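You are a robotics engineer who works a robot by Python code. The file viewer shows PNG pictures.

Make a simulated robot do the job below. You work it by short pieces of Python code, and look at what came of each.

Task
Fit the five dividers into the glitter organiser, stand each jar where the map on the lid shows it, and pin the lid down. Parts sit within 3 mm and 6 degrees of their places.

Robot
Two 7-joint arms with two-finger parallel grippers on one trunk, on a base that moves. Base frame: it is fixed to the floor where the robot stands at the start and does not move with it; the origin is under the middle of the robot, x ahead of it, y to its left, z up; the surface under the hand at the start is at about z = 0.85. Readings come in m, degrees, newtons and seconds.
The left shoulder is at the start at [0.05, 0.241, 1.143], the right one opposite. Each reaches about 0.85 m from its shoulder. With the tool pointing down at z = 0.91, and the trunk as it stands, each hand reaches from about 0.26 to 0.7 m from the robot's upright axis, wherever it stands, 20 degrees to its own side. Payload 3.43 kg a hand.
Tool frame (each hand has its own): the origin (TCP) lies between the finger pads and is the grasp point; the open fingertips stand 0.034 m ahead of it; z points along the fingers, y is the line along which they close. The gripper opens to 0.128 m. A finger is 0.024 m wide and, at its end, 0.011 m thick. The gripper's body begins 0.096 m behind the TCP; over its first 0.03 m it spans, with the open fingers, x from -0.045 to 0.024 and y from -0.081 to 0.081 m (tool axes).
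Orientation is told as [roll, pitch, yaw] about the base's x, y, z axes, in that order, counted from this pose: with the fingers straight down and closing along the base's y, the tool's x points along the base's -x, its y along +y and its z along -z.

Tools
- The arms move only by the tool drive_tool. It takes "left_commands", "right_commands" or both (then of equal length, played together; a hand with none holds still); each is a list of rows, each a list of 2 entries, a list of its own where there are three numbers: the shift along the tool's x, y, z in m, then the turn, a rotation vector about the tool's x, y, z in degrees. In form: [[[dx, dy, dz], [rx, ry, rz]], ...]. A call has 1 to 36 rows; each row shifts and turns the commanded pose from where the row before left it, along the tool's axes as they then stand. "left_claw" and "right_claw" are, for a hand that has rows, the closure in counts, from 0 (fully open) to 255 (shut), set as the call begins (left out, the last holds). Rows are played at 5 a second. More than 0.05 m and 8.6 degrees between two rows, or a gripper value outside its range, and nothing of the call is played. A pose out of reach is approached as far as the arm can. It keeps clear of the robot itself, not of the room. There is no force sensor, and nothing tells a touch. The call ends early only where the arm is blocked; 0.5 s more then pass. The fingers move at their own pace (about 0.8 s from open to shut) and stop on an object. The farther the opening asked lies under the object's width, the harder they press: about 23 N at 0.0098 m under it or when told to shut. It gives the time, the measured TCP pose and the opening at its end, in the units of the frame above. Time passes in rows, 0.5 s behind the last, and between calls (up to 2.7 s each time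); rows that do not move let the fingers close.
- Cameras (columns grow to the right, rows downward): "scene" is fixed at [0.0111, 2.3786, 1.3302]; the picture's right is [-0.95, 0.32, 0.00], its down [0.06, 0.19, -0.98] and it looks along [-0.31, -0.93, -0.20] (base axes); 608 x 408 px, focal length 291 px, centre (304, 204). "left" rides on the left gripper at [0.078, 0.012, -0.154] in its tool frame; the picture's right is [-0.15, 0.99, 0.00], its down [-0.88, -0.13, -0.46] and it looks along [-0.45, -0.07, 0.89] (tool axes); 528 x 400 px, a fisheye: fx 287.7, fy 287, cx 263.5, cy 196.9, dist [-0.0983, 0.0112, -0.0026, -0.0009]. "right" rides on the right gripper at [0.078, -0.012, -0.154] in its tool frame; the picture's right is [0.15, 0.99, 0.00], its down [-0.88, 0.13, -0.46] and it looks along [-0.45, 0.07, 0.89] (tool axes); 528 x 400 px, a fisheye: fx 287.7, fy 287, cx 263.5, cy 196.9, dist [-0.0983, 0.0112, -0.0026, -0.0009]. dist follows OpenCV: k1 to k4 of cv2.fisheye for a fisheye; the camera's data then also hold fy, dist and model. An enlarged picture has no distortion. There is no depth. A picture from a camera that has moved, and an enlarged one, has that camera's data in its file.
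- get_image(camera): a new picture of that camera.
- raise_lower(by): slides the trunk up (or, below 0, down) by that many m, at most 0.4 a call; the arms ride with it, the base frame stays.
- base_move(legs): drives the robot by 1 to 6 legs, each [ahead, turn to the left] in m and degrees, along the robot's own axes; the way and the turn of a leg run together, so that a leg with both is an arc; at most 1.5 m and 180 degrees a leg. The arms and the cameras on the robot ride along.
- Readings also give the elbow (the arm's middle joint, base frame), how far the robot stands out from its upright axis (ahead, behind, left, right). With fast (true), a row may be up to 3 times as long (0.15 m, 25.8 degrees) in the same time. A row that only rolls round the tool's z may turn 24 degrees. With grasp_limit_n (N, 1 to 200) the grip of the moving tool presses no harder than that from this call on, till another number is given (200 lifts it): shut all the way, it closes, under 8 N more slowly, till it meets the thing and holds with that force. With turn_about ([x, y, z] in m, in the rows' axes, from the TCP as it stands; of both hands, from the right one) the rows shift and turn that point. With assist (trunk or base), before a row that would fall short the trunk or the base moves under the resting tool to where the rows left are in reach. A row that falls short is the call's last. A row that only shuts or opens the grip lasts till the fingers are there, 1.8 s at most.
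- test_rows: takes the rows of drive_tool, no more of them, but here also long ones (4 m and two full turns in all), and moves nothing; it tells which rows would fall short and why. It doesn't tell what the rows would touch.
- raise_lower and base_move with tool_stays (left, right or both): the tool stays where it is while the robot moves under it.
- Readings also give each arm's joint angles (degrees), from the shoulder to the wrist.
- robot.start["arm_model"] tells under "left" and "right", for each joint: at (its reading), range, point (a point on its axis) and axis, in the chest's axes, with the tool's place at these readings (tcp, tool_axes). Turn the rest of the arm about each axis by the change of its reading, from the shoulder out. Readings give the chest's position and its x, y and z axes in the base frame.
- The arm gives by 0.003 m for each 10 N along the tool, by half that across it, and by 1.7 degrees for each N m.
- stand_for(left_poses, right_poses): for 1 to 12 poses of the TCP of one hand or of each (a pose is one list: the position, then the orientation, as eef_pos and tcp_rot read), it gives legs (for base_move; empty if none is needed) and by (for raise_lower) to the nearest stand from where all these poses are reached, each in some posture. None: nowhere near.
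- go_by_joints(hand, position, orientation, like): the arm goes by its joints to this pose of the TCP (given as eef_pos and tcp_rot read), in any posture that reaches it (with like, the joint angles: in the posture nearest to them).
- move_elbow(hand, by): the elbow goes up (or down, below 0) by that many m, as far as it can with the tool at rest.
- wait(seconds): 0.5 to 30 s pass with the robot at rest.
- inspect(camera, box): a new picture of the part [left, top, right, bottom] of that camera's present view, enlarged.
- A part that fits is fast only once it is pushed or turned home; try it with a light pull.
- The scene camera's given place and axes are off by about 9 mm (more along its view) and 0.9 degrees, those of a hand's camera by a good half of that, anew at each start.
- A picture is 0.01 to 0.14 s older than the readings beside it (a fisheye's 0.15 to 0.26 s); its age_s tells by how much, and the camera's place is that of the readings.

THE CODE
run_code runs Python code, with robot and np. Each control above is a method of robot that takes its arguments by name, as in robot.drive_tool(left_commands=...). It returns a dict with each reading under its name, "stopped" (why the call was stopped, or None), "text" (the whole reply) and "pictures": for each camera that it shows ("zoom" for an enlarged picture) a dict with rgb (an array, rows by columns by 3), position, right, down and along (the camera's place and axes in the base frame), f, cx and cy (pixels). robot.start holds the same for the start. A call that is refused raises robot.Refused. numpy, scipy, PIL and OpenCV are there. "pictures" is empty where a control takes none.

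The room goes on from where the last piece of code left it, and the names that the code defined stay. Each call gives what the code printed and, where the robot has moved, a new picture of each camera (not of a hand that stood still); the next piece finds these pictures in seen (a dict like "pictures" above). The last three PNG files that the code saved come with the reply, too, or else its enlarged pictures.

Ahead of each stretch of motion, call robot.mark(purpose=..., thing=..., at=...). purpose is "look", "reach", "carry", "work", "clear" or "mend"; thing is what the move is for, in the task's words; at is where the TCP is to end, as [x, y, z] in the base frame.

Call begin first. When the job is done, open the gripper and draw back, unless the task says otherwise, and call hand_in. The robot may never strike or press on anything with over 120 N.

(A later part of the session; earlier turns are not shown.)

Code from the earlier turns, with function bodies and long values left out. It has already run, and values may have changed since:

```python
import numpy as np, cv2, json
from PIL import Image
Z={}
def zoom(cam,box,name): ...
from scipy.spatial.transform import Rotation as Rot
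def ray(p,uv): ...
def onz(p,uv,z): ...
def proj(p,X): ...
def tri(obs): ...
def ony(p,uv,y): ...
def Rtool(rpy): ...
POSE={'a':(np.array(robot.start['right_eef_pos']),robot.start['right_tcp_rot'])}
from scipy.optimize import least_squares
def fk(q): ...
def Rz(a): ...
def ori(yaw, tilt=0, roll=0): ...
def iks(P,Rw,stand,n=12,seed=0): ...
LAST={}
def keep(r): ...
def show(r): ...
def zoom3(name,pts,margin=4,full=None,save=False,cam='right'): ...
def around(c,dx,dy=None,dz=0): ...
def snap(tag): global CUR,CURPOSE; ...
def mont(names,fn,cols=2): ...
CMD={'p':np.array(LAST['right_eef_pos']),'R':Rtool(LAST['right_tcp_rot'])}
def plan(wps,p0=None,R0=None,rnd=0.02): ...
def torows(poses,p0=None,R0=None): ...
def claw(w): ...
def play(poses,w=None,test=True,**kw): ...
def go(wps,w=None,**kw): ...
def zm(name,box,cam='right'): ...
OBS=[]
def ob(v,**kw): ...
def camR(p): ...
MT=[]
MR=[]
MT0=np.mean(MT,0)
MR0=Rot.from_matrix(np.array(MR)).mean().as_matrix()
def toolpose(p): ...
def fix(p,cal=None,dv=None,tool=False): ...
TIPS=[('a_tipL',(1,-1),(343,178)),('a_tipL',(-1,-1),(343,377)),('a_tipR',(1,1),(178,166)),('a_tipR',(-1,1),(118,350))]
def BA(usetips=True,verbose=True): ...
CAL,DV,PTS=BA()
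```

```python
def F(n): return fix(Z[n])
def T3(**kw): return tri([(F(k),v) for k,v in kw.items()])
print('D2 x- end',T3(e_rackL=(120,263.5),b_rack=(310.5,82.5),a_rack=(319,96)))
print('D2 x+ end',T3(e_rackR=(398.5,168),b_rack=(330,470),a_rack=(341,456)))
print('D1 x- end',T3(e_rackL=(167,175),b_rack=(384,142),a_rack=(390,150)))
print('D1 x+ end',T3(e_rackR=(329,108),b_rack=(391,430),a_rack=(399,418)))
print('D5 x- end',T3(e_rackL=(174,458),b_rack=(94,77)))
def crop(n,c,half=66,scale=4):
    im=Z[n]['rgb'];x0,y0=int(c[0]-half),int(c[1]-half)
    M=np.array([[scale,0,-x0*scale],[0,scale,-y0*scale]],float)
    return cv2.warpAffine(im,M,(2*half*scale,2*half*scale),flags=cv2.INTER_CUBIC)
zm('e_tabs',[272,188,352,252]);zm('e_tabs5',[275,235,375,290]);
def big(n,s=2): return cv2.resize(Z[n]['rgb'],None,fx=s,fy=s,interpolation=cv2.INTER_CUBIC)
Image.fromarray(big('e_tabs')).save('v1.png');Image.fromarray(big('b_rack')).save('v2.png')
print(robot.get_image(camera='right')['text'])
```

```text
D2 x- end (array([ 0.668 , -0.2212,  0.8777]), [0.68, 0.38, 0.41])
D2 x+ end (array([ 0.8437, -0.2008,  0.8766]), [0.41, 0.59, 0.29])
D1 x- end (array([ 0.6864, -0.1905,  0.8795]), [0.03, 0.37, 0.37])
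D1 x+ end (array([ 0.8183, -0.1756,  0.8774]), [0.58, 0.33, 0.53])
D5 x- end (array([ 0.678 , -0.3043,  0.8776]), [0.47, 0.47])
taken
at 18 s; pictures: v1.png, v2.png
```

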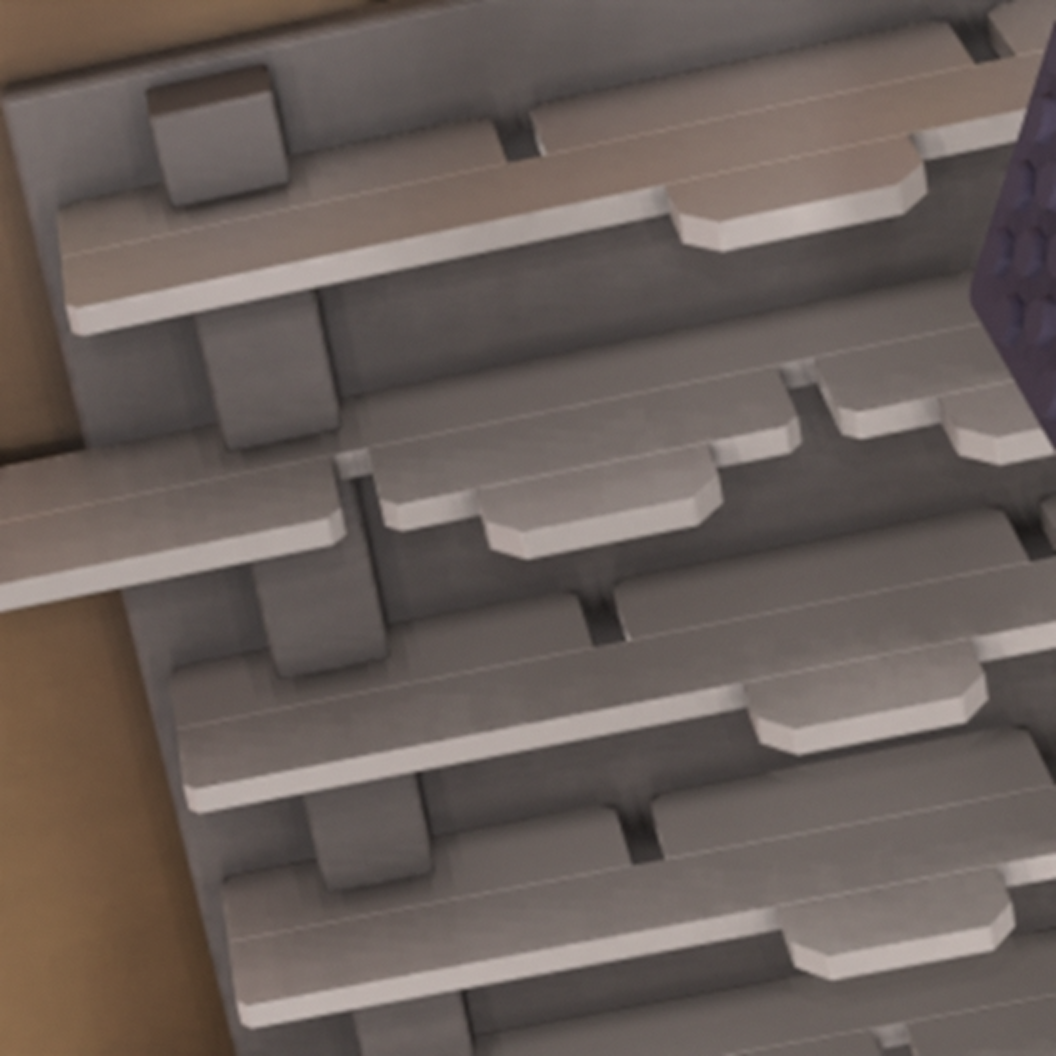

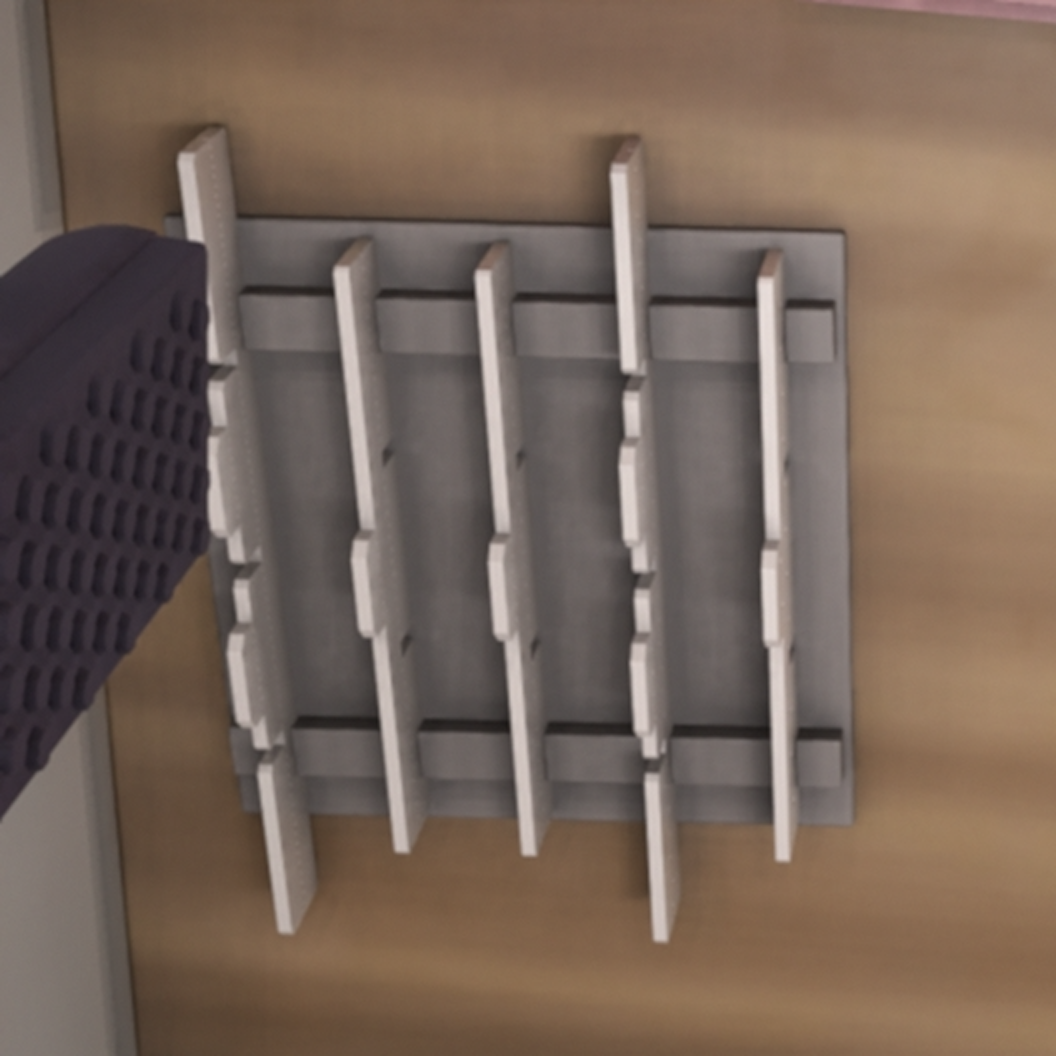

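```python
def onplane(p,uv,P,n):
    o,d=ray(p,uv);return o+d*((np.array(P)-o)@n)/(d@n)
ry=6.6;ex=Rz(ry)[:,0];ey=Rz(ry)[:,1]
C2=np.array([0.7559,-0.211,0.0])
for nm,uv in [('slot1 L bottom',(335,457)),('slot1 R bottom',(368,450)),('slot1 L top',(343,510)),('slot1 L chamf',(330,519)),('slot1 R top',(381,502)),('slot1 R ch',(397,505)),('tab L base',(476,490)),('tab L sh',(483,520)),('tab L top',(523,532)),('tab R top',(697,497)),('tab R sh',(718,476)),('tab R base',(709,446)),('slot2 L',(782,368)),('slot2 R',(813,361)),('bottom',(600,348)),('bottom',(900,290)),('tab2 L base',(940,398))]:
    X=onplane(F('e_tabs'),np.array(uv)/2,C2+ey*0.0018,ey)-C2;print(nm,np.round([X@ex*1000,X[2]*1000],1))
a=onz(F('e_tabs'),np.array((523,532))/2,0.8875);b=onz(F('e_tabs'),np.array((527,558))/2,0.8875);print('thick',(a-b)@ey)
C1=C2+ey*0.028
for nm,uv in [('end bottom',(58,209)),('end top',(70,305)),('slot L top',(508,161)),('slot R top',(541,154)),('slot L bot',(497,123)),('slot R bot',(532,115)),('tab L base',(665,185)),('tab L top',(718,223)),('tab R top',(903,187)),('tab R base',(912,137)),('slot2 L',(975,63)),('slot2 R',(1003,57))]:
    X=onplane(F('e_tabs'),np.array(uv)/2,C1+ey*0.0018,ey)-C1;print('D1',nm,np.round([X@ex*1000,X[2]*1000],1))
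for nm,(u0,u1) in dict(D5=((187,160),(286,933)),D4=((342,268),(402,852)),D3=((484,272),(529,855)),D2=((619,170),(661,941)),D1=((765,281),(783,861))).items():
    a=onz(F('b_rack'),np.array(u0)/2,0.8778)-C2;b=onz(F('b_rack'),np.array(u1)/2,0.8778)-C2
    print(nm,np.round([a@ex*1000,a@ey*1000,b@ex*1000,b@ey*1000],1))
print('table z', T3(e_boxN=(474,203),d_box=(209,104)) if 0 else '')
print('table corner of box',onplane(F('e_boxN'),(474,203),PTS['B11'],Rz(3.42)[:,0]),onplane(F('d_box'),(260,89),PTS['B01'],Rz(3.42)[:,1]))
for uv in [(46,0),(62,200),(110,720),(137,1050)]: X=onz(F('b_rack'),np.array(uv)/2,0.85)-C2;print('table end',np.round([X@ex*1000,X@ey*1000],1))
```

```text
slot1 L bottom [-45.3 868.6]
slot1 R bottom [-42.  868.5]
slot1 L top [-45.7 878.4]
slot1 L chamf [-47.  879.5]
slot1 R top [-42.  878.3]
slot1 R ch [-40.6 879.4]
tab L base [-33.  879.5]
tab L sh [-33.1 884.9]
tab L top [-29.9 888.2]
tab R top [-13.7 888.1]
tab R sh [-11.2 885.3]
tab R base [-10.9 879.9]
slot2 L [ -1.5 868.7]
slot2 R [  1.5 868.5]
bottom [-17.3 858.1]
bottom [ 12.4 858.6]
tab2 L base [ 10.8 879.5]
thick 0.002896867065585968
D1 end bottom [-66.7 859. ]
D1 end top [-66.4 879. ]
D1 slot L top [-23.9 868.5]
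D1 slot R top [-20.8 868.5]
D1 slot L bot [-23.7 860.3]
D1 slot R bot [-20.3 860.1]
D1 tab L base [-11.3 879.6]
D1 tab L top [ -8.3 888.6]
D1 tab R top [  7.9 888.9]
D1 tab R base [ 10.9 880.1]
D1 slot2 L [ 19.8 868.4]
D1 slot2 R [ 22.4 868.3]
D5 [-87.4 -83.7  87.6 -83.1]
D4 [-66.6 -55.9  65.9 -55.5]
D3 [-66.6 -27.9  65.9 -27.7]
D2 [-87.9  -0.3  87.2   0.4]
D1 [-66.4  27.4  65.8  28.1]
table z 
table corner of box [ 0.6236 -0.0759  0.8591] [ 0.4824 -0.0846  0.8531]
table end [-111.2 -117. ]
table end [ -70.5 -119.7]
table end [  49.6 -126.1]
table end [ 139.  -131.7]
at 18 s; pictures: none, as the robot has not moved
```

```python
robot.mark(purpose='reach',thing='long divider',at=[0.7557,-0.211,0.945])
r=go([((0.7557,-0.211,0.945),ori(-173.2),0.03)],w=0.018)
snap('f')
```

```text
t 20.0 rows 10 pos [0.7552, -0.209, 0.9436] rot [-0.1, -0.1, -173.2] open 0.0175 err mm [-0.5  2.  -1.4] deg [ 0.09  0.11 -0.  ] 
   q [109.7, 93.2, -113.9, 54.5, -88.4, 85.9, -7.1] elbow [0.4569, -0.187, 1.1996] chest [0.0715, 0.2123, 1.2086]
at 20 s; pictures: scene, right
```

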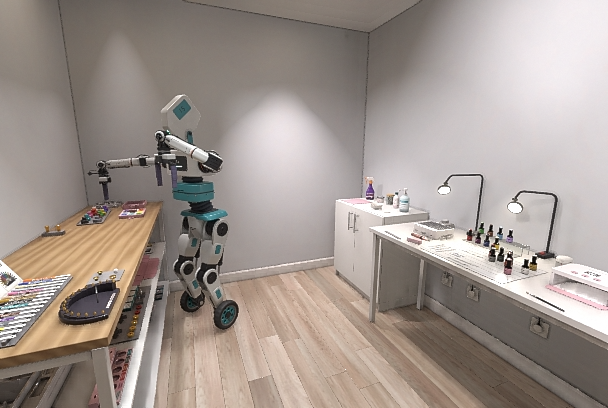

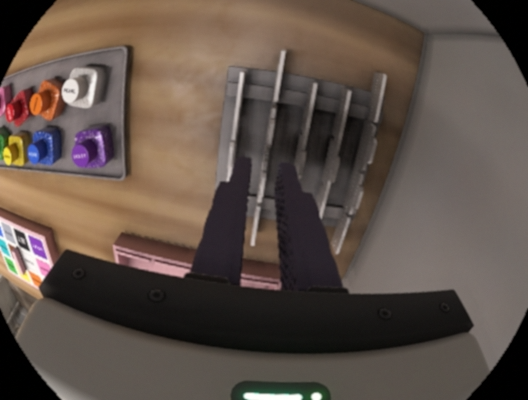

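```python
zm('f_far',[225,35,345,135]);zm('f_mid',[220,140,320,260]);zm('f_jars',[20,50,135,180]);zm('f_wall',[330,15,450,135]);zm('f_box',[105,215,215,285]);zm('f_tips',[235,140,305,210])
mont(['f_far','f_mid','f_jars','f_wall'],'v1.png');mont(['f_box','f_tips'],'v2.png')
print(toolpose(CUR)[0]-CMD['p'])
```

```text
[-0.0007 -0.0001 -0.0002]
at 20 s; pictures: v1.png, v2.png
```

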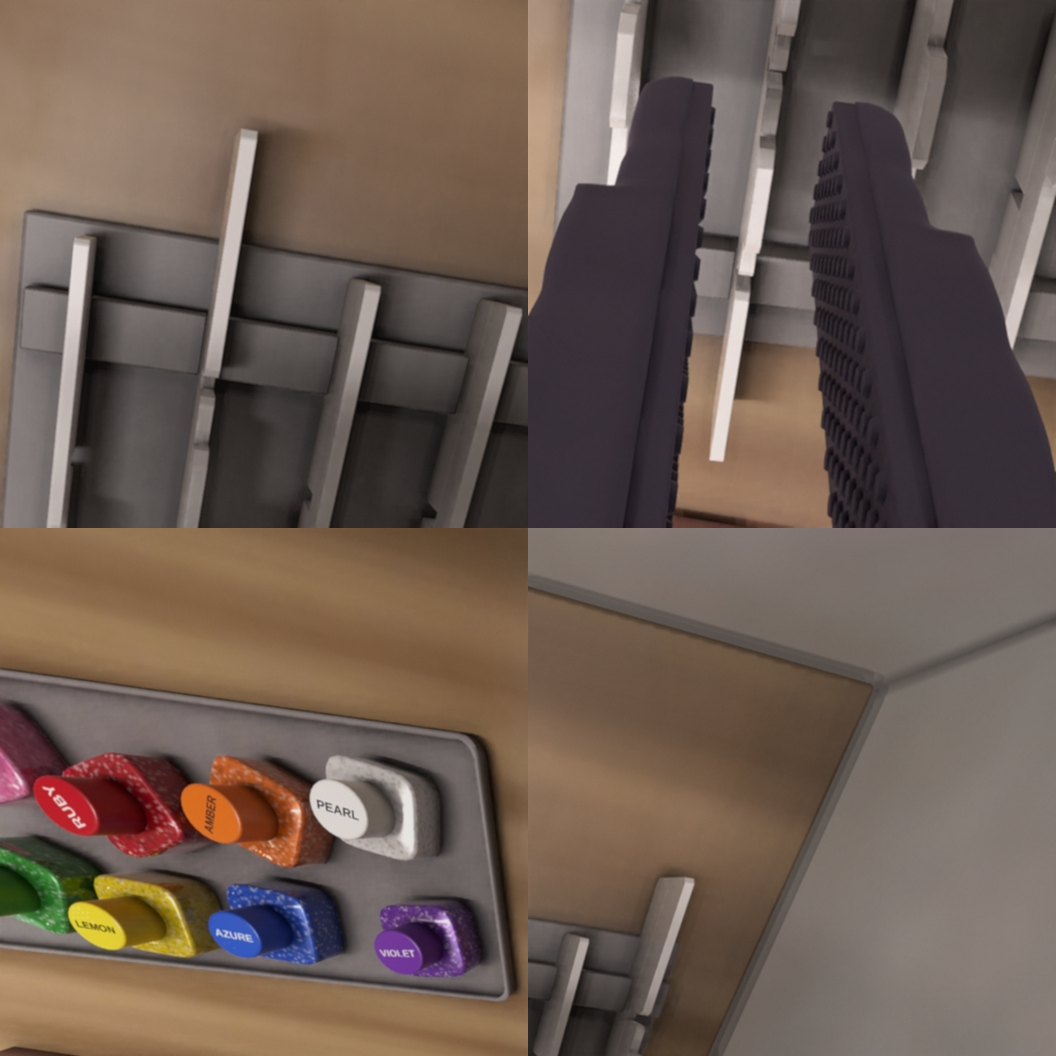

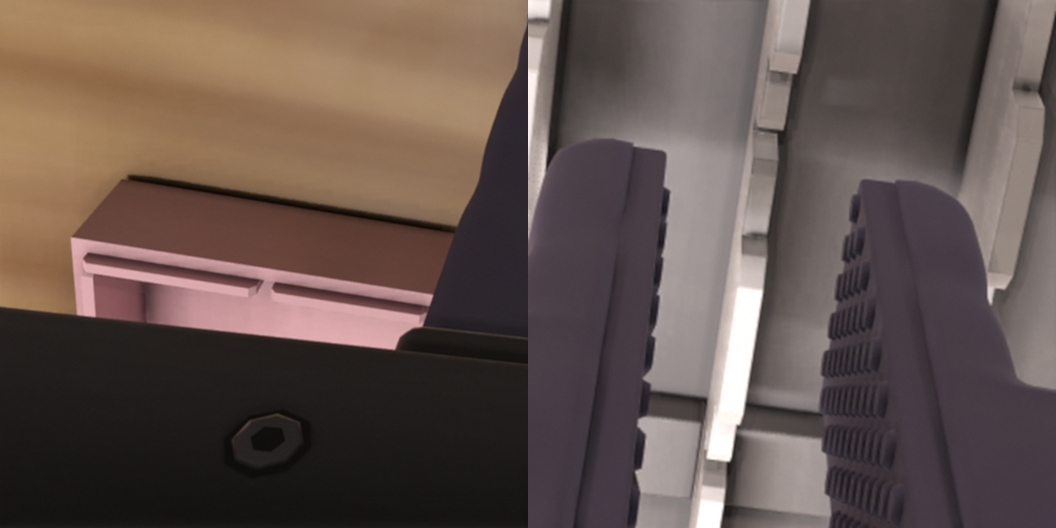

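```python
PB={}
for t in 'abc':
    p1,R1=toolpose(Z[t+'_full']);PB[t]=((p1+POSE[t][0])/2,Rot.from_matrix([R1,Rtool(POSE[t][1])]).mean().as_matrix())
PB['d']=(np.array([0.68,0.16,1.07]),ori(-50));PB['e']=(np.array([0.68,-0.11,1.02]),ori(-105));PB['f']=(CMD['p'].copy(),CMD['R'].copy())
MT0=np.array([0.078,-0.012,-0.154])
def snap(tag):
    global CUR,CURPOSE
    CUR=robot.get_image(camera='right')['pictures']['right'];Z[tag+'_full']=CUR
    POSE[tag]=(np.array(LAST['right_eef_pos']),LAST['right_tcp_rot']);CURPOSE=tag;CUR['pose']=tag
    PB[tag]=(CMD['p'].copy(),CMD['R'].copy())
def fix(p,cal=None,dv=None,tool=False):
    cal=cal or CAL;pt,Rt=PB[p['pose']]
    if dv is None: dv=DV.get(p['pose'],np.zeros(6))
    pt=pt+dv[:3];Rt=Rot.from_rotvec(dv[3:]).as_matrix()@Rt
    if tool: pt=np.zeros(3);Rt=np.eye(3)
    Rc=Rt@Rot.from_rotvec(cal['r']).as_matrix()@MR0;q=dict(p)
    q['position']=pt+Rt@(MT0+cal['t']);q['right'],q['down'],q['along']=Rc.T
    return q
ob('f_jars',PEARL=(338,282),AMBER=(210,285),RUBY=(64,277),LEMON=(97,398),AZURE=(236,409),VIOLET=(398,425))
ob('f_box',B11=(71,236))
ob('f_far',D2p=(249.5,132),D1p=(86,239),D3p=(372,285),D4p=(511,307));ob('f_mid',D2m=(188,460));ob('f_wall',D5p=(161,352))
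ob('b_rack',D2p=(330.5,470),D1p=(391.5,430),D3p=(264.5,427),D4p=(201,426),D5p=(143,466),D2m=(309.5,85))
ob('e_rackR',D2p=(398,168),D1p=(328.5,108));ob('e_rackL',D2m=(120.5,263.5))
TIPS=[('a_tipL',(1,-1),(343,178),.1284),('a_tipL',(-1,-1),(343,377),.1284),('a_tipR',(1,1),(178,166),.1284),('a_tipR',(-1,1),(118,350),.1284),('f_tips',(1,-1),(138,151),.0175),('f_tips',(1,1),(333,179),.0175)]
def BA(usetips=True,verbose=1):
    cnt={}
    for v,k,uv in OBS: cnt.setdefault(k,set()).add(Z[v]['pose'])
    names=sorted(k for k in cnt if len(cnt[k])>1);O=[o for o in OBS if o[1] in names];views=sorted({Z[o[0]]['pose'] for o in O})
    X0=np.array([tri([(fix(Z[v]),uv) for v,k,uv in O if k==n])[0] for n in names])
    nv=len(views);grp={}
    for v,k,uv in O: grp.setdefault(v,[]).append((names.index(k),uv))
    sg=np.array([[.0008]*3+[.0015]*3 if v in('a','b','c') else [.0005]*3+[.0015]*3 for v in views])
    def un(x): return {'t':x[:3],'r':x[3:6]},x[6:6+6*nv].reshape(nv,6),x[6+6*nv:10+6*nv],x[10+6*nv:13+6*nv],x[13+6*nv:].reshape(-1,3)
    def full(t,d,od): return d+([od[0]-od[2]*PB[t][0][1],od[1]+od[2]*PB[t][0][0],od[3],0,0,od[2]] if t in('a','b') else 0)
    def f(x,ret=False):
        cal,dv,od,tp,X=un(x);res=[];det=[]
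        for v,l in grp.items():
            t=Z[v]['pose'];d=full(t,dv[views.index(t)],od)
            e=proj(fix(Z[v],cal,d),X[[i for i,_ in l]])-np.array([uv for _,uv in l]);res.append(e.ravel()/1.0);det.append((v,np.round(e,1).tolist()))
        if usetips:
            for v,(a,b),uv,w in TIPS:
                e=proj(fix(Z[v],cal,tool=True),[a*(0.0115+tp[0]),b*(w/2+0.001+tp[1]),0.034+tp[2]])[0]-uv;res.append(e/2);det.append((v,np.round(e,1).tolist()))
        if ret: return det
        res+=[cal['t']/0.004,cal['r']/0.008,(dv/sg).ravel(),od/[.003,.003,.005,.001],tp/[.001,.001,.0005]]
        return np.concatenate(res)
    x0=np.r_[CAL['t'],CAL['r'],np.zeros(7+6*nv),X0.ravel()];s=least_squares(f,x0,x_scale=0.001,loss='soft_l1')
    cal,dv,od,tp,X=un(s.x);sd=np.sqrt(np.diag(np.linalg.inv(s.jac.T@s.jac)))
    print('cost',round(s.cost,1),'cal t mm',cal['t']*1000,'+-',sd[:3]*1000,'r deg',np.degrees(cal['r']),'+-',np.degrees(sd[3:6]),'od',od*1000,'tip',tp*1000)
    if verbose:
        for v,d in zip(views,dv): print(v,np.round(d[:3]*1000,2),np.round(np.degrees(d[3:]),2))
    if verbose>1:
        for d in f(s.x,True):
            if np.abs(d[1]).max()>1.5 or 'tip' in d[0]: print(d)
    return cal,{v:full(v,d,od) for v,d in zip(views,dv)},dict(zip(names,X))
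BA(False,0)
CAL,DV,PTS=BA(True,2)
for k in ['B00','B01','B10','B11','D1p','D2p','D2m','D3p','D4p','D5p']: print(k,PTS[k])
pf,Rf=PB['f'];pf=pf+DV['f'][:3];Rf=Rot.from_rotvec(DV['f'][3:]).as_matrix()@Rf
print('D2 ends in tool',Rf.T@(PTS['D2p']-pf),Rf.T@(PTS['D2m']-pf))
print('wall corner az', [np.degrees(np.arctan2(*ray(F('f_wall'),uv)[1][[1,0]])) for uv in [(362,158),(525,92)]], F('f_wall')['position'],onz(F('f_wall'),(346,156),0.85))
print([np.degrees(np.arctan2(*ray(F('a_corner'),uv)[1][[1,0]])) for uv in [(290,272),(243,357)]] if 'pose' in Z['a_corner'] else '',F('a_boxL')['position'])
```

```text
cost 39.1 cal t mm [-2.1678  1.3982  0.1418] +- [0.7834 0.6694 4.0032] r deg [0.0912 0.3246 0.0409] +- [0.0751 0.0918 0.1408] od [ 1.2706 -1.0947 -0.7998  0.9237] tip [ 0.  0. -0.]
cost 41.9 cal t mm [-2.3626  0.55    4.7955] +- [0.4013 0.3134 0.7858] r deg [0.0662 0.3349 0.0867] +- [0.0704 0.0874 0.0841] od [ 0.7986 -0.0709 -0.4789  0.6649] tip [ 0.262  -0.1088 -0.0459]
a [-0.34 -0.08  0.02] [0.   0.02 0.03]
b [0.41 0.07 0.36] [-0.01 -0.07 -0.03]
c [-0.15 -0.42  0.05] [-0.04  0.    0.02]
d [ 0.12  1.11 -0.13] [ 0.28 -0.01 -0.  ]
e [ 0.38 -0.27 -0.64] [-0.02 -0.01  0.06]
f [-0.6  -0.07  0.52] [ 0.01  0.03 -0.05]
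('e_boxN', [[0.0, -1.4], [0.2, 1.8], [0.4, -0.1], [-0.0, 0.4], [-0.6, -0.2]])
('c_jarsB', [[0.1, 2.2], [-0.4, -0.5], [-0.2, 0.6], [-0.1, 0.1]])
('b_lid', [[-0.2, 0.1], [0.3, -0.0], [-0.5, 0.1], [-1.8, 0.3], [-0.6, 0.1]])
('e_lid', [[0.1, 0.0], [-0.7, 0.2], [0.5, -2.4], [0.9, 0.1]])
('c_jarsA', [[0.1, -0.9], [-2.7, -0.7], [0.2, -0.2], [-0.4, 0.5], [0.6, -0.1], [0.3, -0.0], [0.3, 0.8]])
('f_jars', [[0.3, 0.1], [-0.2, 0.6], [0.2, 1.8], [-0.0, -0.6], [-1.8, -2.2], [0.4, -0.5]])
('a_tipL', [-1.2, -0.3])
('a_tipL', [-0.6, -1.0])
('a_tipR', [-1.0, -1.2])
('a_tipR', [-0.6, 0.6])
('f_tips', [1.0, 1.1])
('f_tips', [0.9, 0.2])
B00 [ 0.4935 -0.2723  0.8793]
B01 [ 0.4823 -0.0859  0.8788]
B10 [ 0.6356 -0.2641  0.8791]
B11 [ 0.6246 -0.0773  0.8783]
D1p [ 0.8205 -0.1778  0.8753]
D2p [ 0.8453 -0.2026  0.8754]
D2m [ 0.6697 -0.2234  0.8767]
D3p [ 0.8271 -0.233   0.875 ]
D4p [ 0.8304 -0.2605  0.8752]
D5p [ 0.8551 -0.2862  0.8754]
D2 ends in tool [0.0906 0.0022 0.07  ] [-0.0862  0.0022  0.0689]
wall corner az [np.float64(-56.07941093579095), np.float64(-55.83191279224242)] [ 0.829  -0.1908  1.0947] [ 0.9233 -0.3272  0.85  ]
[np.float64(-23.51376610149446), np.float64(-23.512941127072615)] [ 0.5181 -0.1534  1.3205]
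at 20 s; pictures: none, as the robot has not moved
```

```python
g=CMD['p']+CMD['R']@np.array([0.0022,0.0022,0]);g[2]=0.8995;Rg=ori(-173.2)
robot.mark(purpose='reach',thing='long divider',at=list(g))
r=go([(g+[0,0,0.022],Rg,0.02),(g,Rg,0.012)])
def grip(w,**kw): return play([(CMD['p'].copy(),CMD['R'].copy())],w,test=False,**kw)
r=grip(0)
snap('g');zm('g_far',[230,15,340,125]);zm('g_mid',[215,135,335,285]);mont(['g_far','g_mid'],'v1.png')
G2=(CMD['p'].copy(),CMD['R'].copy())
```

```text
t 21.4 rows 5 pos [0.7565, -0.2123, 0.8981] rot [-0.1, -0.2, -173.2] open 0.0175 err mm [-1.6  0.6 -1.4] deg [ 0.08  0.21 -0.  ] 
   q [102.4, 90.3, -120.3, 50.8, -78.4, 76.3, -9.4] elbow [0.4663, -0.1805, 1.2015] chest [0.0716, 0.2123, 1.2086]
t 22.2 rows 1 pos [0.7565, -0.2123, 0.8981] rot [-0.1, -0.2, -173.2] open 0.0027 err mm [-1.6  0.6 -1.4] deg [ 0.08  0.21 -0.  ] 
   q [102.4, 90.3, -120.3, 50.9, -78.5, 76.3, -9.4] elbow [0.4663, -0.1805, 1.2015] chest [0.0716, 0.2123, 1.2086]
at 22 s; pictures: scene, right, v1.png
```

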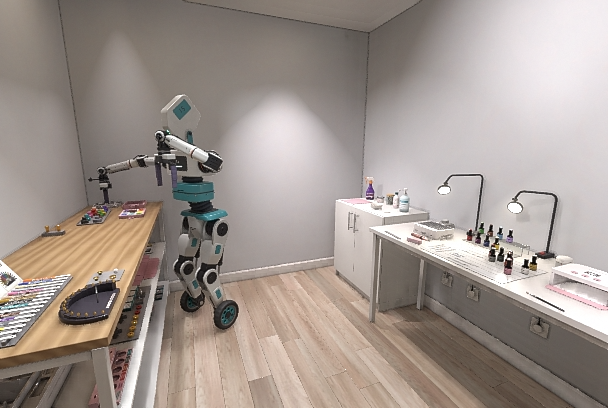

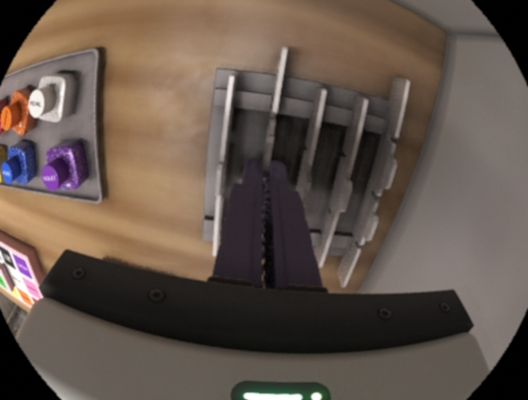

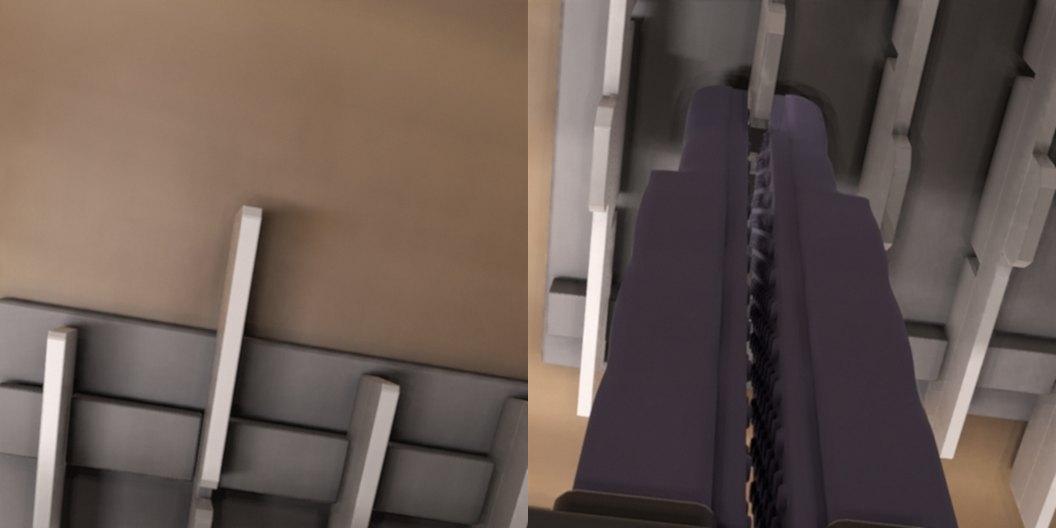

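```python
def ortho(n,c,half,z,yaw=0,res=None,size=528,tool=False):
    """top view on the plane z: picture up = +x', left = +y' (as the robot sees it), turned by yaw"""
    p=fix(Z[n],tool=tool);s=(np.arange(size)-size/2+0.5)*2*half/size
    U,V=np.meshgrid(s,s);A=Rz(yaw)
    X=np.array([c[0],c[1],z])+(-V.ravel())[:,None]*A[:,0]+(-U.ravel())[:,None]*A[:,1]
    uv=proj(p,X).reshape(size,size,2).astype(np.float32)
    return cv2.remap(p['rgb'],uv[...,0]+OFF,uv[...,1]+OFF,cv2.INTER_CUBIC)
OFF=0.0
BC=np.mean([PTS[k] for k in('B00','B01','B10','B11')],0)
d=(PTS['B01']-PTS['B00'])+(PTS['B11']-PTS['B10']);d2=(PTS['B10']-PTS['B00'])+(PTS['B11']-PTS['B01'])
BY=np.degrees(np.arctan2(-d[0],d[1]));print(BC,BY,np.degrees(np.arctan2(d2[1],d2[0])),np.linalg.norm(d)/2,np.linalg.norm(d2)/2)
def bx(a,b,z=0): return BC+Rz(BY)@np.array([a,b,z])
Image.fromarray(np.vstack([np.hstack([crop('e_boxN',(200,280),44,6),crop('e_boxN',(320,260),44,6)]),np.hstack([crop('a_boxR',(335,240),44,6),crop('f_box',(262,290),44,6)])])).save('v1.png')
mont([ortho(n,bx(0,0.088),0.04,z,BY) for z in (0.882,0.884) for n in('e_boxN','a_boxR')],'v2.png')
```

```text
[ 0.559  -0.1749  0.8789] 3.3994749219405827 3.3819023922416114 0.18694011478442443 0.14247337567321008
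at 22 s; pictures: v1.png, v2.png
```

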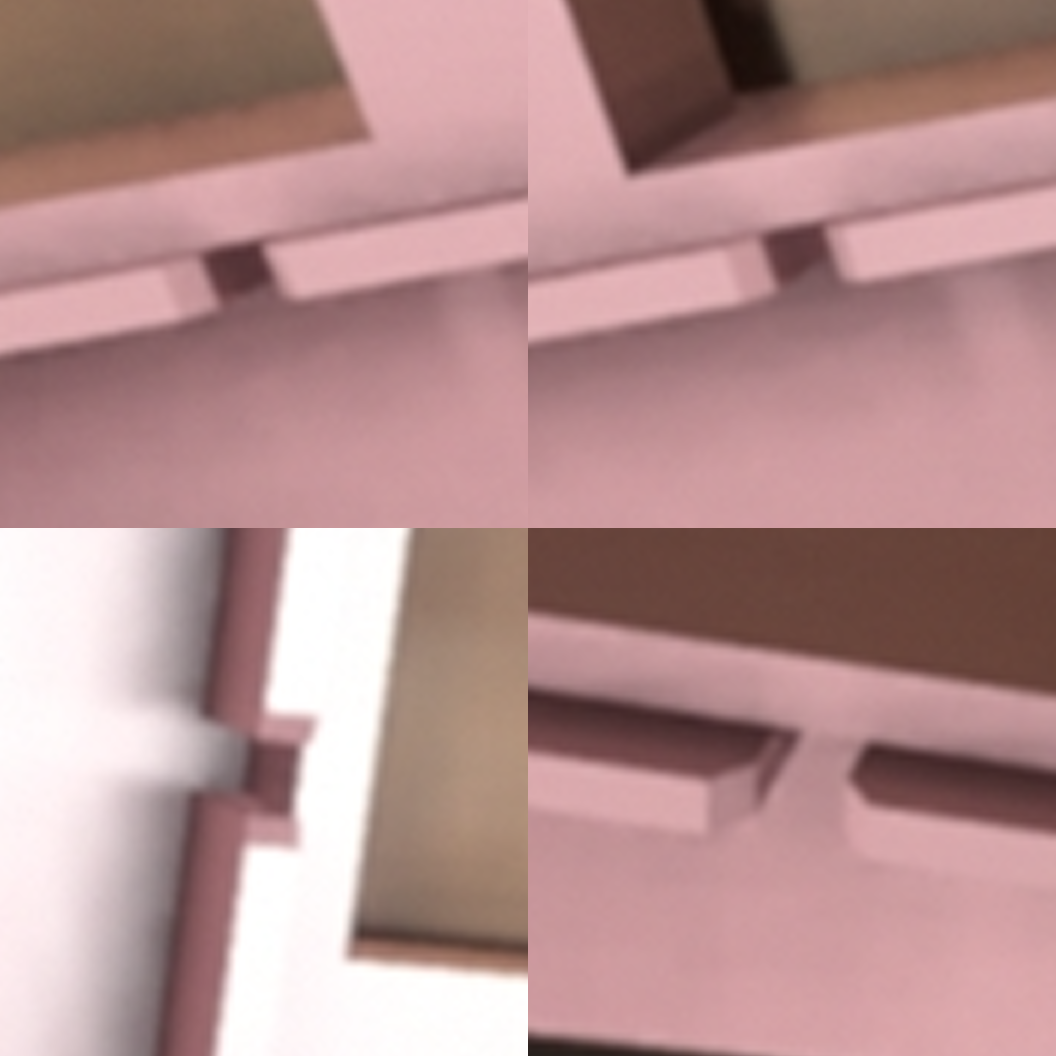

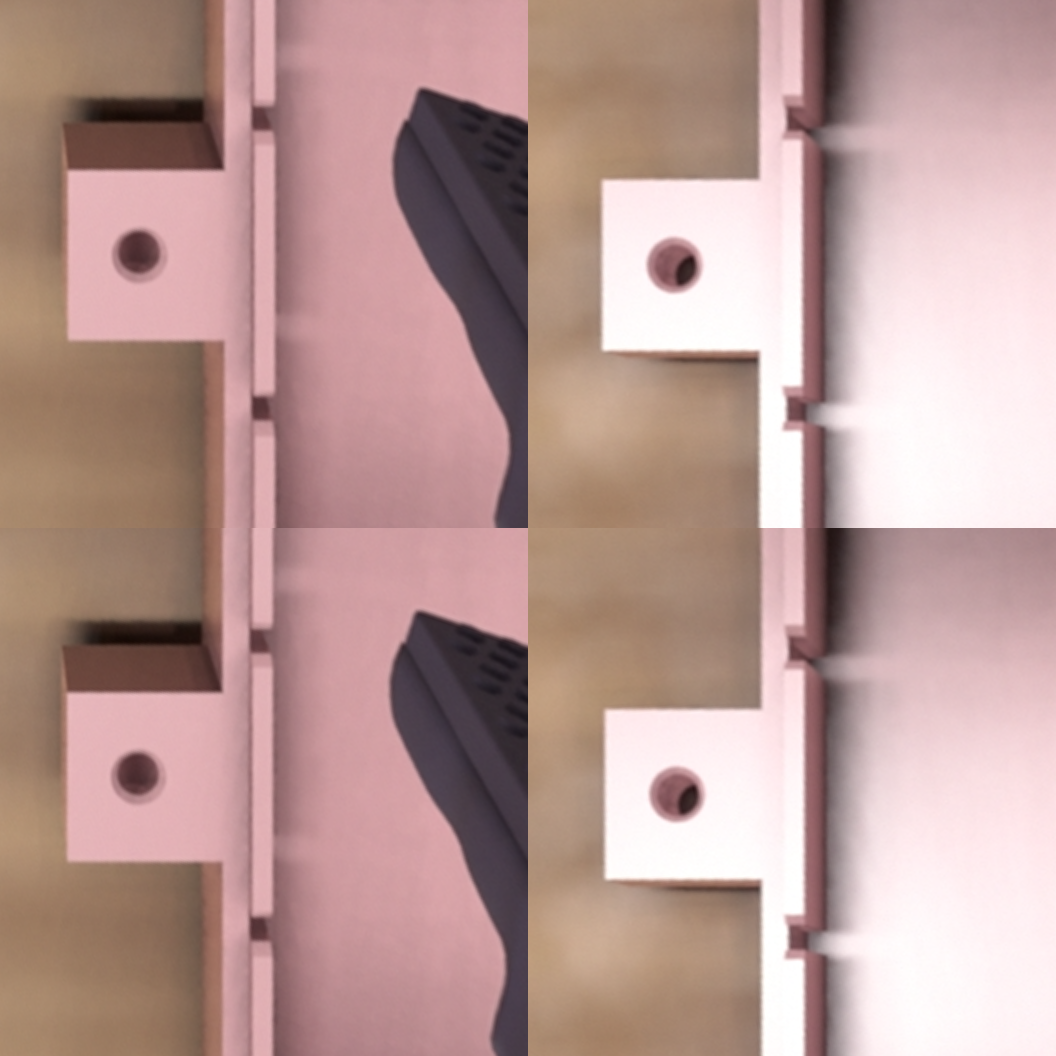

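```python
def FT(n): return fix(Z[n],tool=True)
for z in (0.0225,0.0235):
    print(z,'end',onz(FT('g_far'),(252.5,207.5),z+0.0012)*1000,'chamfer start',onz(FT('g_far'),(251,218),z)*1000,'slot edge',onz(FT('g_far'),(209,489),z+0.0012)*1000)
tgt=bx(-0.022,0);tgt[2]=0.936;Rp=ori(-90+BY)
robot.mark(purpose='carry',thing='long divider',at=[tgt[0],tgt[1],0.897])
p0=CMD['p'].copy()
r=go([(p0+[0,0,0.02],Rg,0.015),(p0+[-0.005,0,0.05],Rg,0.025),(tgt+[0.01,0,0.018],Rp,0.04),(tgt,Rp,0.015)])
snap('h')
```

```text
0.0225 end [89.2326 -0.1799 23.7   ] chamfer start [87.7155 -0.2305 22.5   ] slot edge [45.9403  0.0839 23.7   ]
0.0235 end [89.3112 -0.1147 24.7   ] chamfer start [87.7859 -0.1652 23.5   ] slot edge [45.7685  0.1506 24.7   ]
t 26.1 rows 17 pos [0.5351, -0.1742, 0.9348] rot [0.0, -0.1, -86.8] open 0.0027 err mm [-1.9  2.  -1.2] deg [-0.1  -0.01 -0.2 ] 
   q [102.5, 135.5, -100.2, 115.8, -98.7, 92.6, -74.2] elbow [0.2479, -0.2524, 1.1594] chest [0.0716, 0.2123, 1.2083]
at 26 s; pictures: scene, right
```

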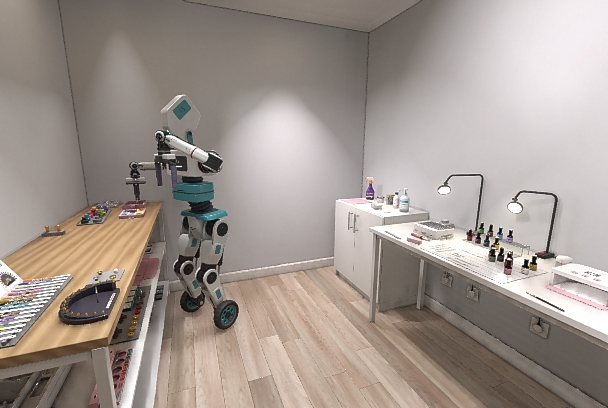

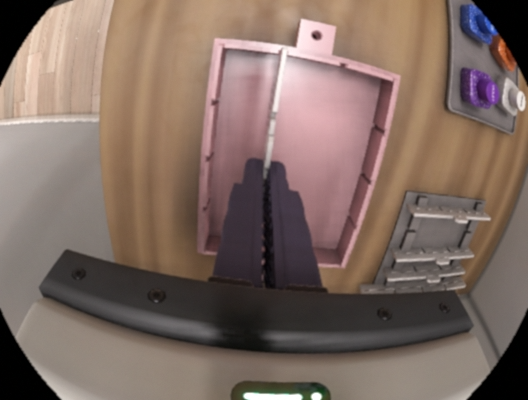

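```python
zm('h_end',[258,25,318,85]);zm('h_NL',[200,25,270,95]);zm('h_NR',[325,45,410,125]);zm('h_FL',[185,200,255,270]);zm('h_FR',[305,205,375,275]);zm('h_ear',[285,10,350,75])
mont(['h_end','h_NL','h_NR','h_ear'],'v1.png');mont(['h_FL','h_FR'],'v2.png')
zoom('scene',[110,150,165,225],'s_h')
```

```text
s_h (408, 608, 3) {'position': array([0.0111, 2.3786, 1.3302]), 'right': array([-0.9489,  0.3156,  0.    ]), 'down': array([ 0.0634,  0.1906, -0.9796]), 'along': array([-0.3091, -0.9296, -0.2009]), 'f': 1581.5, 'cx': 1209.8, 'cy': 293.8, 'age_s': 0.038}
at 26 s; pictures: v1.png, v2.png, s_h.png
```

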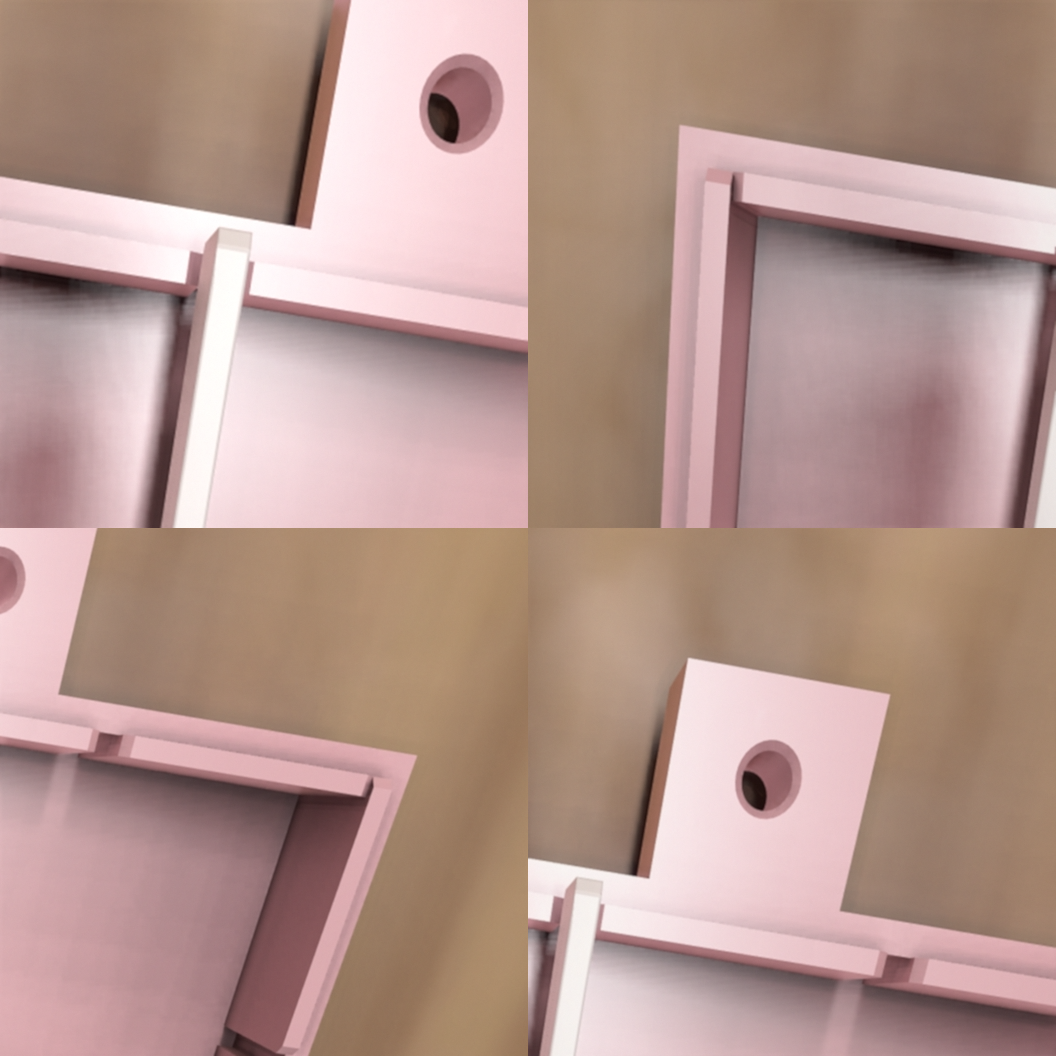

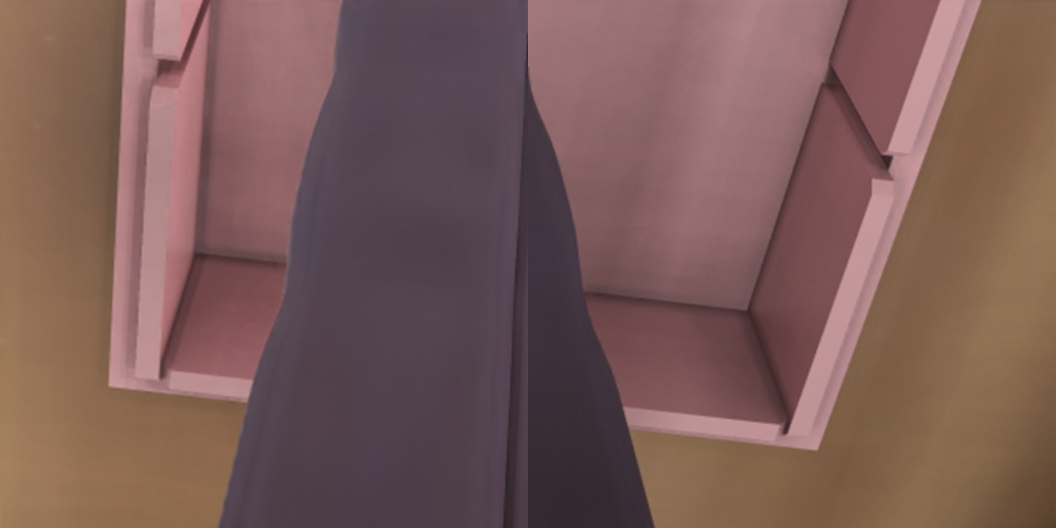

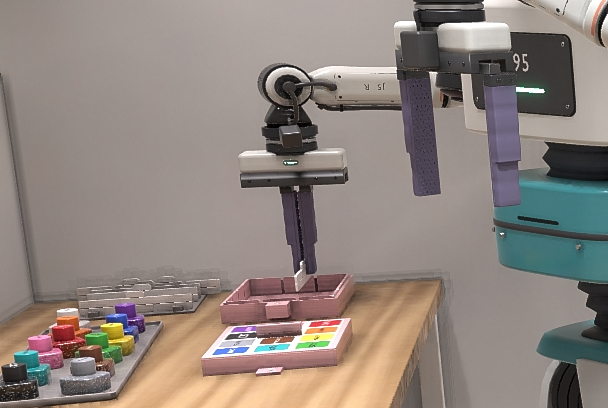

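```python
ob('h_NL',B01=(152,125));ob('h_NR',B11=(417,228));ob('h_ear',Ep0=(160.5,130),Ep1=(362,167),Hp=(240.5,251));ob('h_FL',B00=(109,386));ob('h_FR',B10=(289,450))
CAL,DV,PTS=BA(True,2)
BC=np.mean([PTS[k] for k in('B00','B01','B10','B11')],0)
d=(PTS['B01']-PTS['B00'])+(PTS['B11']-PTS['B10']);d2=(PTS['B10']-PTS['B00'])+(PTS['B11']-PTS['B01'])
BY=np.degrees(np.arctan2(-d[0],d[1]));print(BC,BY,np.degrees(np.arctan2(d2[1],d2[0])),np.linalg.norm(d)/2,np.linalg.norm(d2)/2)
def tobox(X): return Rz(BY).T@(np.array(X)-BC)
for k in('B00','B01','B10','B11','Hp','Hm','Ep0','Ep1','Em0','Em1'): print(k,np.round(tobox(PTS[k])*1000,2))
def truepose(t): return PB[t][0]+DV[t][:3],Rot.from_rotvec(DV[t][3:]).as_matrix()@PB[t][1]
ph,Rh=truepose('h')
for s in(1,-1): print('divider end bottom in box frame',tobox(ph+Rh@[0.0012+s*0.088,0,0.0445])*1000)
print('slot mouth',[np.round(tobox(onz(F('h_end'),uv,BC[2]+0.0045))*1000,2) for uv in [(189,250),(186,282),(254,262),(249,294)]])
print('slot2 mouth',[np.round(tobox(onz(F('h_ear'),uv,BC[2]+0.0045))*1000,2) for uv in [(353,421),(348,446),(400,431),(394,455)]])
print('end in tool',onz(FT('h_end'),(237,230),0.0242)*1000,onz(FT('h_end'),(233,249),0.023)*1000)
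print('floor corner',tobox(onplane(F('h_FR'),(221,311),bx(0.0640,0),Rz(BY)[:,0]))*1000, 'lip inner corner',tobox(onz(F('h_FR'),(259,434),BC[2]+0.0045))*1000)
print('body',ony(Z['s_h'],(238,160),-0.175+0.024),ony(Z['s_h'],(343,160),-0.175+0.024),ony(Z['s_h'],(240,180),-0.175+0.024),ony(Z['s_h'],(345,178),-0.175+0.024))
```

```text
cost 47.0 cal t mm [-2.1861  0.5629  4.7671] +- [0.395  0.2967 0.7823] r deg [0.0835 0.2902 0.0624] +- [0.0682 0.0861 0.0757] od [ 1.2214 -0.2902 -0.078   0.6696] tip [ 0.2701 -0.0885 -0.0455]
a [-0.33 -0.1   0.08] [0.   0.03 0.02]
b [0.44 0.08 0.29] [-0.01 -0.05 -0.02]
c [-0.25 -0.8   0.02] [-0.1   0.01  0.04]
d [0.29 0.65 0.04] [ 0.3  -0.03  0.01]
e [ 0.77 -0.46 -0.43] [-0.01 -0.02  0.07]
f [-0.44  0.03  0.88] [ 0.01  0.04 -0.05]
h [-0.33  0.14 -0.37] [-0.03  0.02 -0.02]
('a_boxL', [[0.4, 0.1], [0.7, 1.6], [-0.3, 0.3], [-0.2, -0.2], [0.4, 0.0]])
('d_box', [[-0.5, 0.1], [-0.2, -1.4], [0.3, 0.4], [0.5, 0.0], [1.0, 1.6]])
('e_boxN', [[-0.3, -1.5], [0.5, 2.1], [0.4, -0.0], [-0.1, 0.5], [-0.2, 0.3]])
('c_jarsB', [[-0.4, 2.1], [-0.5, -0.3], [-0.2, 0.8], [-0.0, 0.1]])
('b_lid', [[-0.2, 0.1], [0.4, 0.0], [-0.5, 0.2], [-1.8, 0.3], [-0.6, 0.2]])
('e_lid', [[0.1, 0.0], [-0.7, 0.2], [0.4, -2.4], [0.9, 0.0]])
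('c_jarsA', [[0.2, -0.9], [-2.6, -0.7], [0.3, -0.3], [-0.3, 0.4], [0.6, -0.1], [0.3, -0.0], [0.4, 0.7]])
('f_jars', [[0.3, 0.1], [-0.1, 0.6], [0.2, 1.9], [-0.0, -0.5], [-1.4, -2.2], [0.5, -0.5]])
('a_tipL', [-1.0, -0.6])
('a_tipL', [-0.4, -1.3])
('a_tipR', [-1.0, -0.9])
('a_tipR', [-0.7, 0.9])
('f_tips', [0.9, 1.1])
('f_tips', [1.1, 0.3])
[ 0.5596 -0.1749  0.8798] 3.4537898349966256 3.4640755340566547 0.18651536902741933 0.1426190220707552
B00 [-71.23 -93.27   0.16]
B01 [-71.39  93.24  -0.42]
B10 [ 71.23 -93.25   0.5 ]
B11 [71.39 93.27 -0.23]
Hp [ -0.03 106.48  -0.84]
Hm [  -0.33 -106.52   -0.23]
Ep0 [-12.96 117.27  -0.32]
Ep1 [ 12.98 117.35  -0.67]
Em0 [ -12.8  -117.61    0.57]
Em1 [  12.9  -117.16    0.91]
divider end bottom in box frame [-22.8466  89.4101  11.3261]
divider end bottom in box frame [-23.0697 -86.5897  11.4144]
slot mouth [array([-25.58,  89.28,   4.5 ]), array([-25.4,  86.4,   4.5]), array([-18.74,  89.19,   4.5 ]), array([-18.72,  86.27,   4.5 ])]
slot2 mouth [array([18.43, 89.48,  4.5 ]), array([18.6 , 86.54,  4.5 ]), array([24.93, 89.25,  4.5 ]), array([24.98, 86.4 ,  4.5 ])]
end in tool [89.4141  0.0427 24.2   ] [87.8431 -0.1193 23.    ]
floor corner [ 64.     -85.0578 -19.6827] lip inner corner [ 64.2784 -87.6722   4.5   ]
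body [ 0.6073 -0.151   1.0682] [ 0.476  -0.151   1.0633] [ 0.6079 -0.151   1.04  ] [ 0.476  -0.151   1.0374]
at 26 s; pictures: none, as the robot has not moved
```

```python
t2=CMD['p']+Rz(BY)@np.array([0.00085,-0.0007,0]);Rp=ori(-90+BY)
r=go([(t2+[0,0,-0.003],Rp,0.006),(t2+[0,0,-0.014],Rp,0.005)])
snap('i')
def boxviews(tag):
    P=fix(CUR);out={}
    for k in('B00','B01','B10','B11','Hp','Hm'):
        uv=proj(P,PTS[k])[0]
        if 25<uv[0]<500 and 22<uv[1]<280: zm(tag+'_'+k,[uv[0]-30,max(0,uv[1]-30),uv[0]+30,uv[1]+30]);out[k]=proj(F(tag+'_'+k),PTS[k])[0]
    return out
pv=boxviews('i');zm('i_end',[258,25,318,85]);zm('i_tab',[240,90,310,175]);print(pv)
mont(['i_end','i_tab']+['i_'+k for k in ('B01','B11','B00','B10')],'v1.png',3)
```

```text
t 27.2 rows 4 pos [0.5371, -0.1746, 0.9225] rot [0.0, -0.1, -86.8] open 0.0027 err mm [-0.8  2.3  0.5] deg [-0.1  -0.01 -0.25] 
   q [102.4, 135.3, -102.6, 115.0, -99.6, 90.3, -74.4] elbow [0.2479, -0.2505, 1.1578] chest [0.0716, 0.2123, 1.2083]
{'B00': array([284.0997, 248.9842]), 'B01': array([289.9001, 305.7695]), 'B10': array([247.7407, 249.7448]), 'B11': array([220.0485, 306.8258]), 'Hp': array([240.6009, 304.8537])}
at 27 s; pictures: scene, right, v1.png
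```

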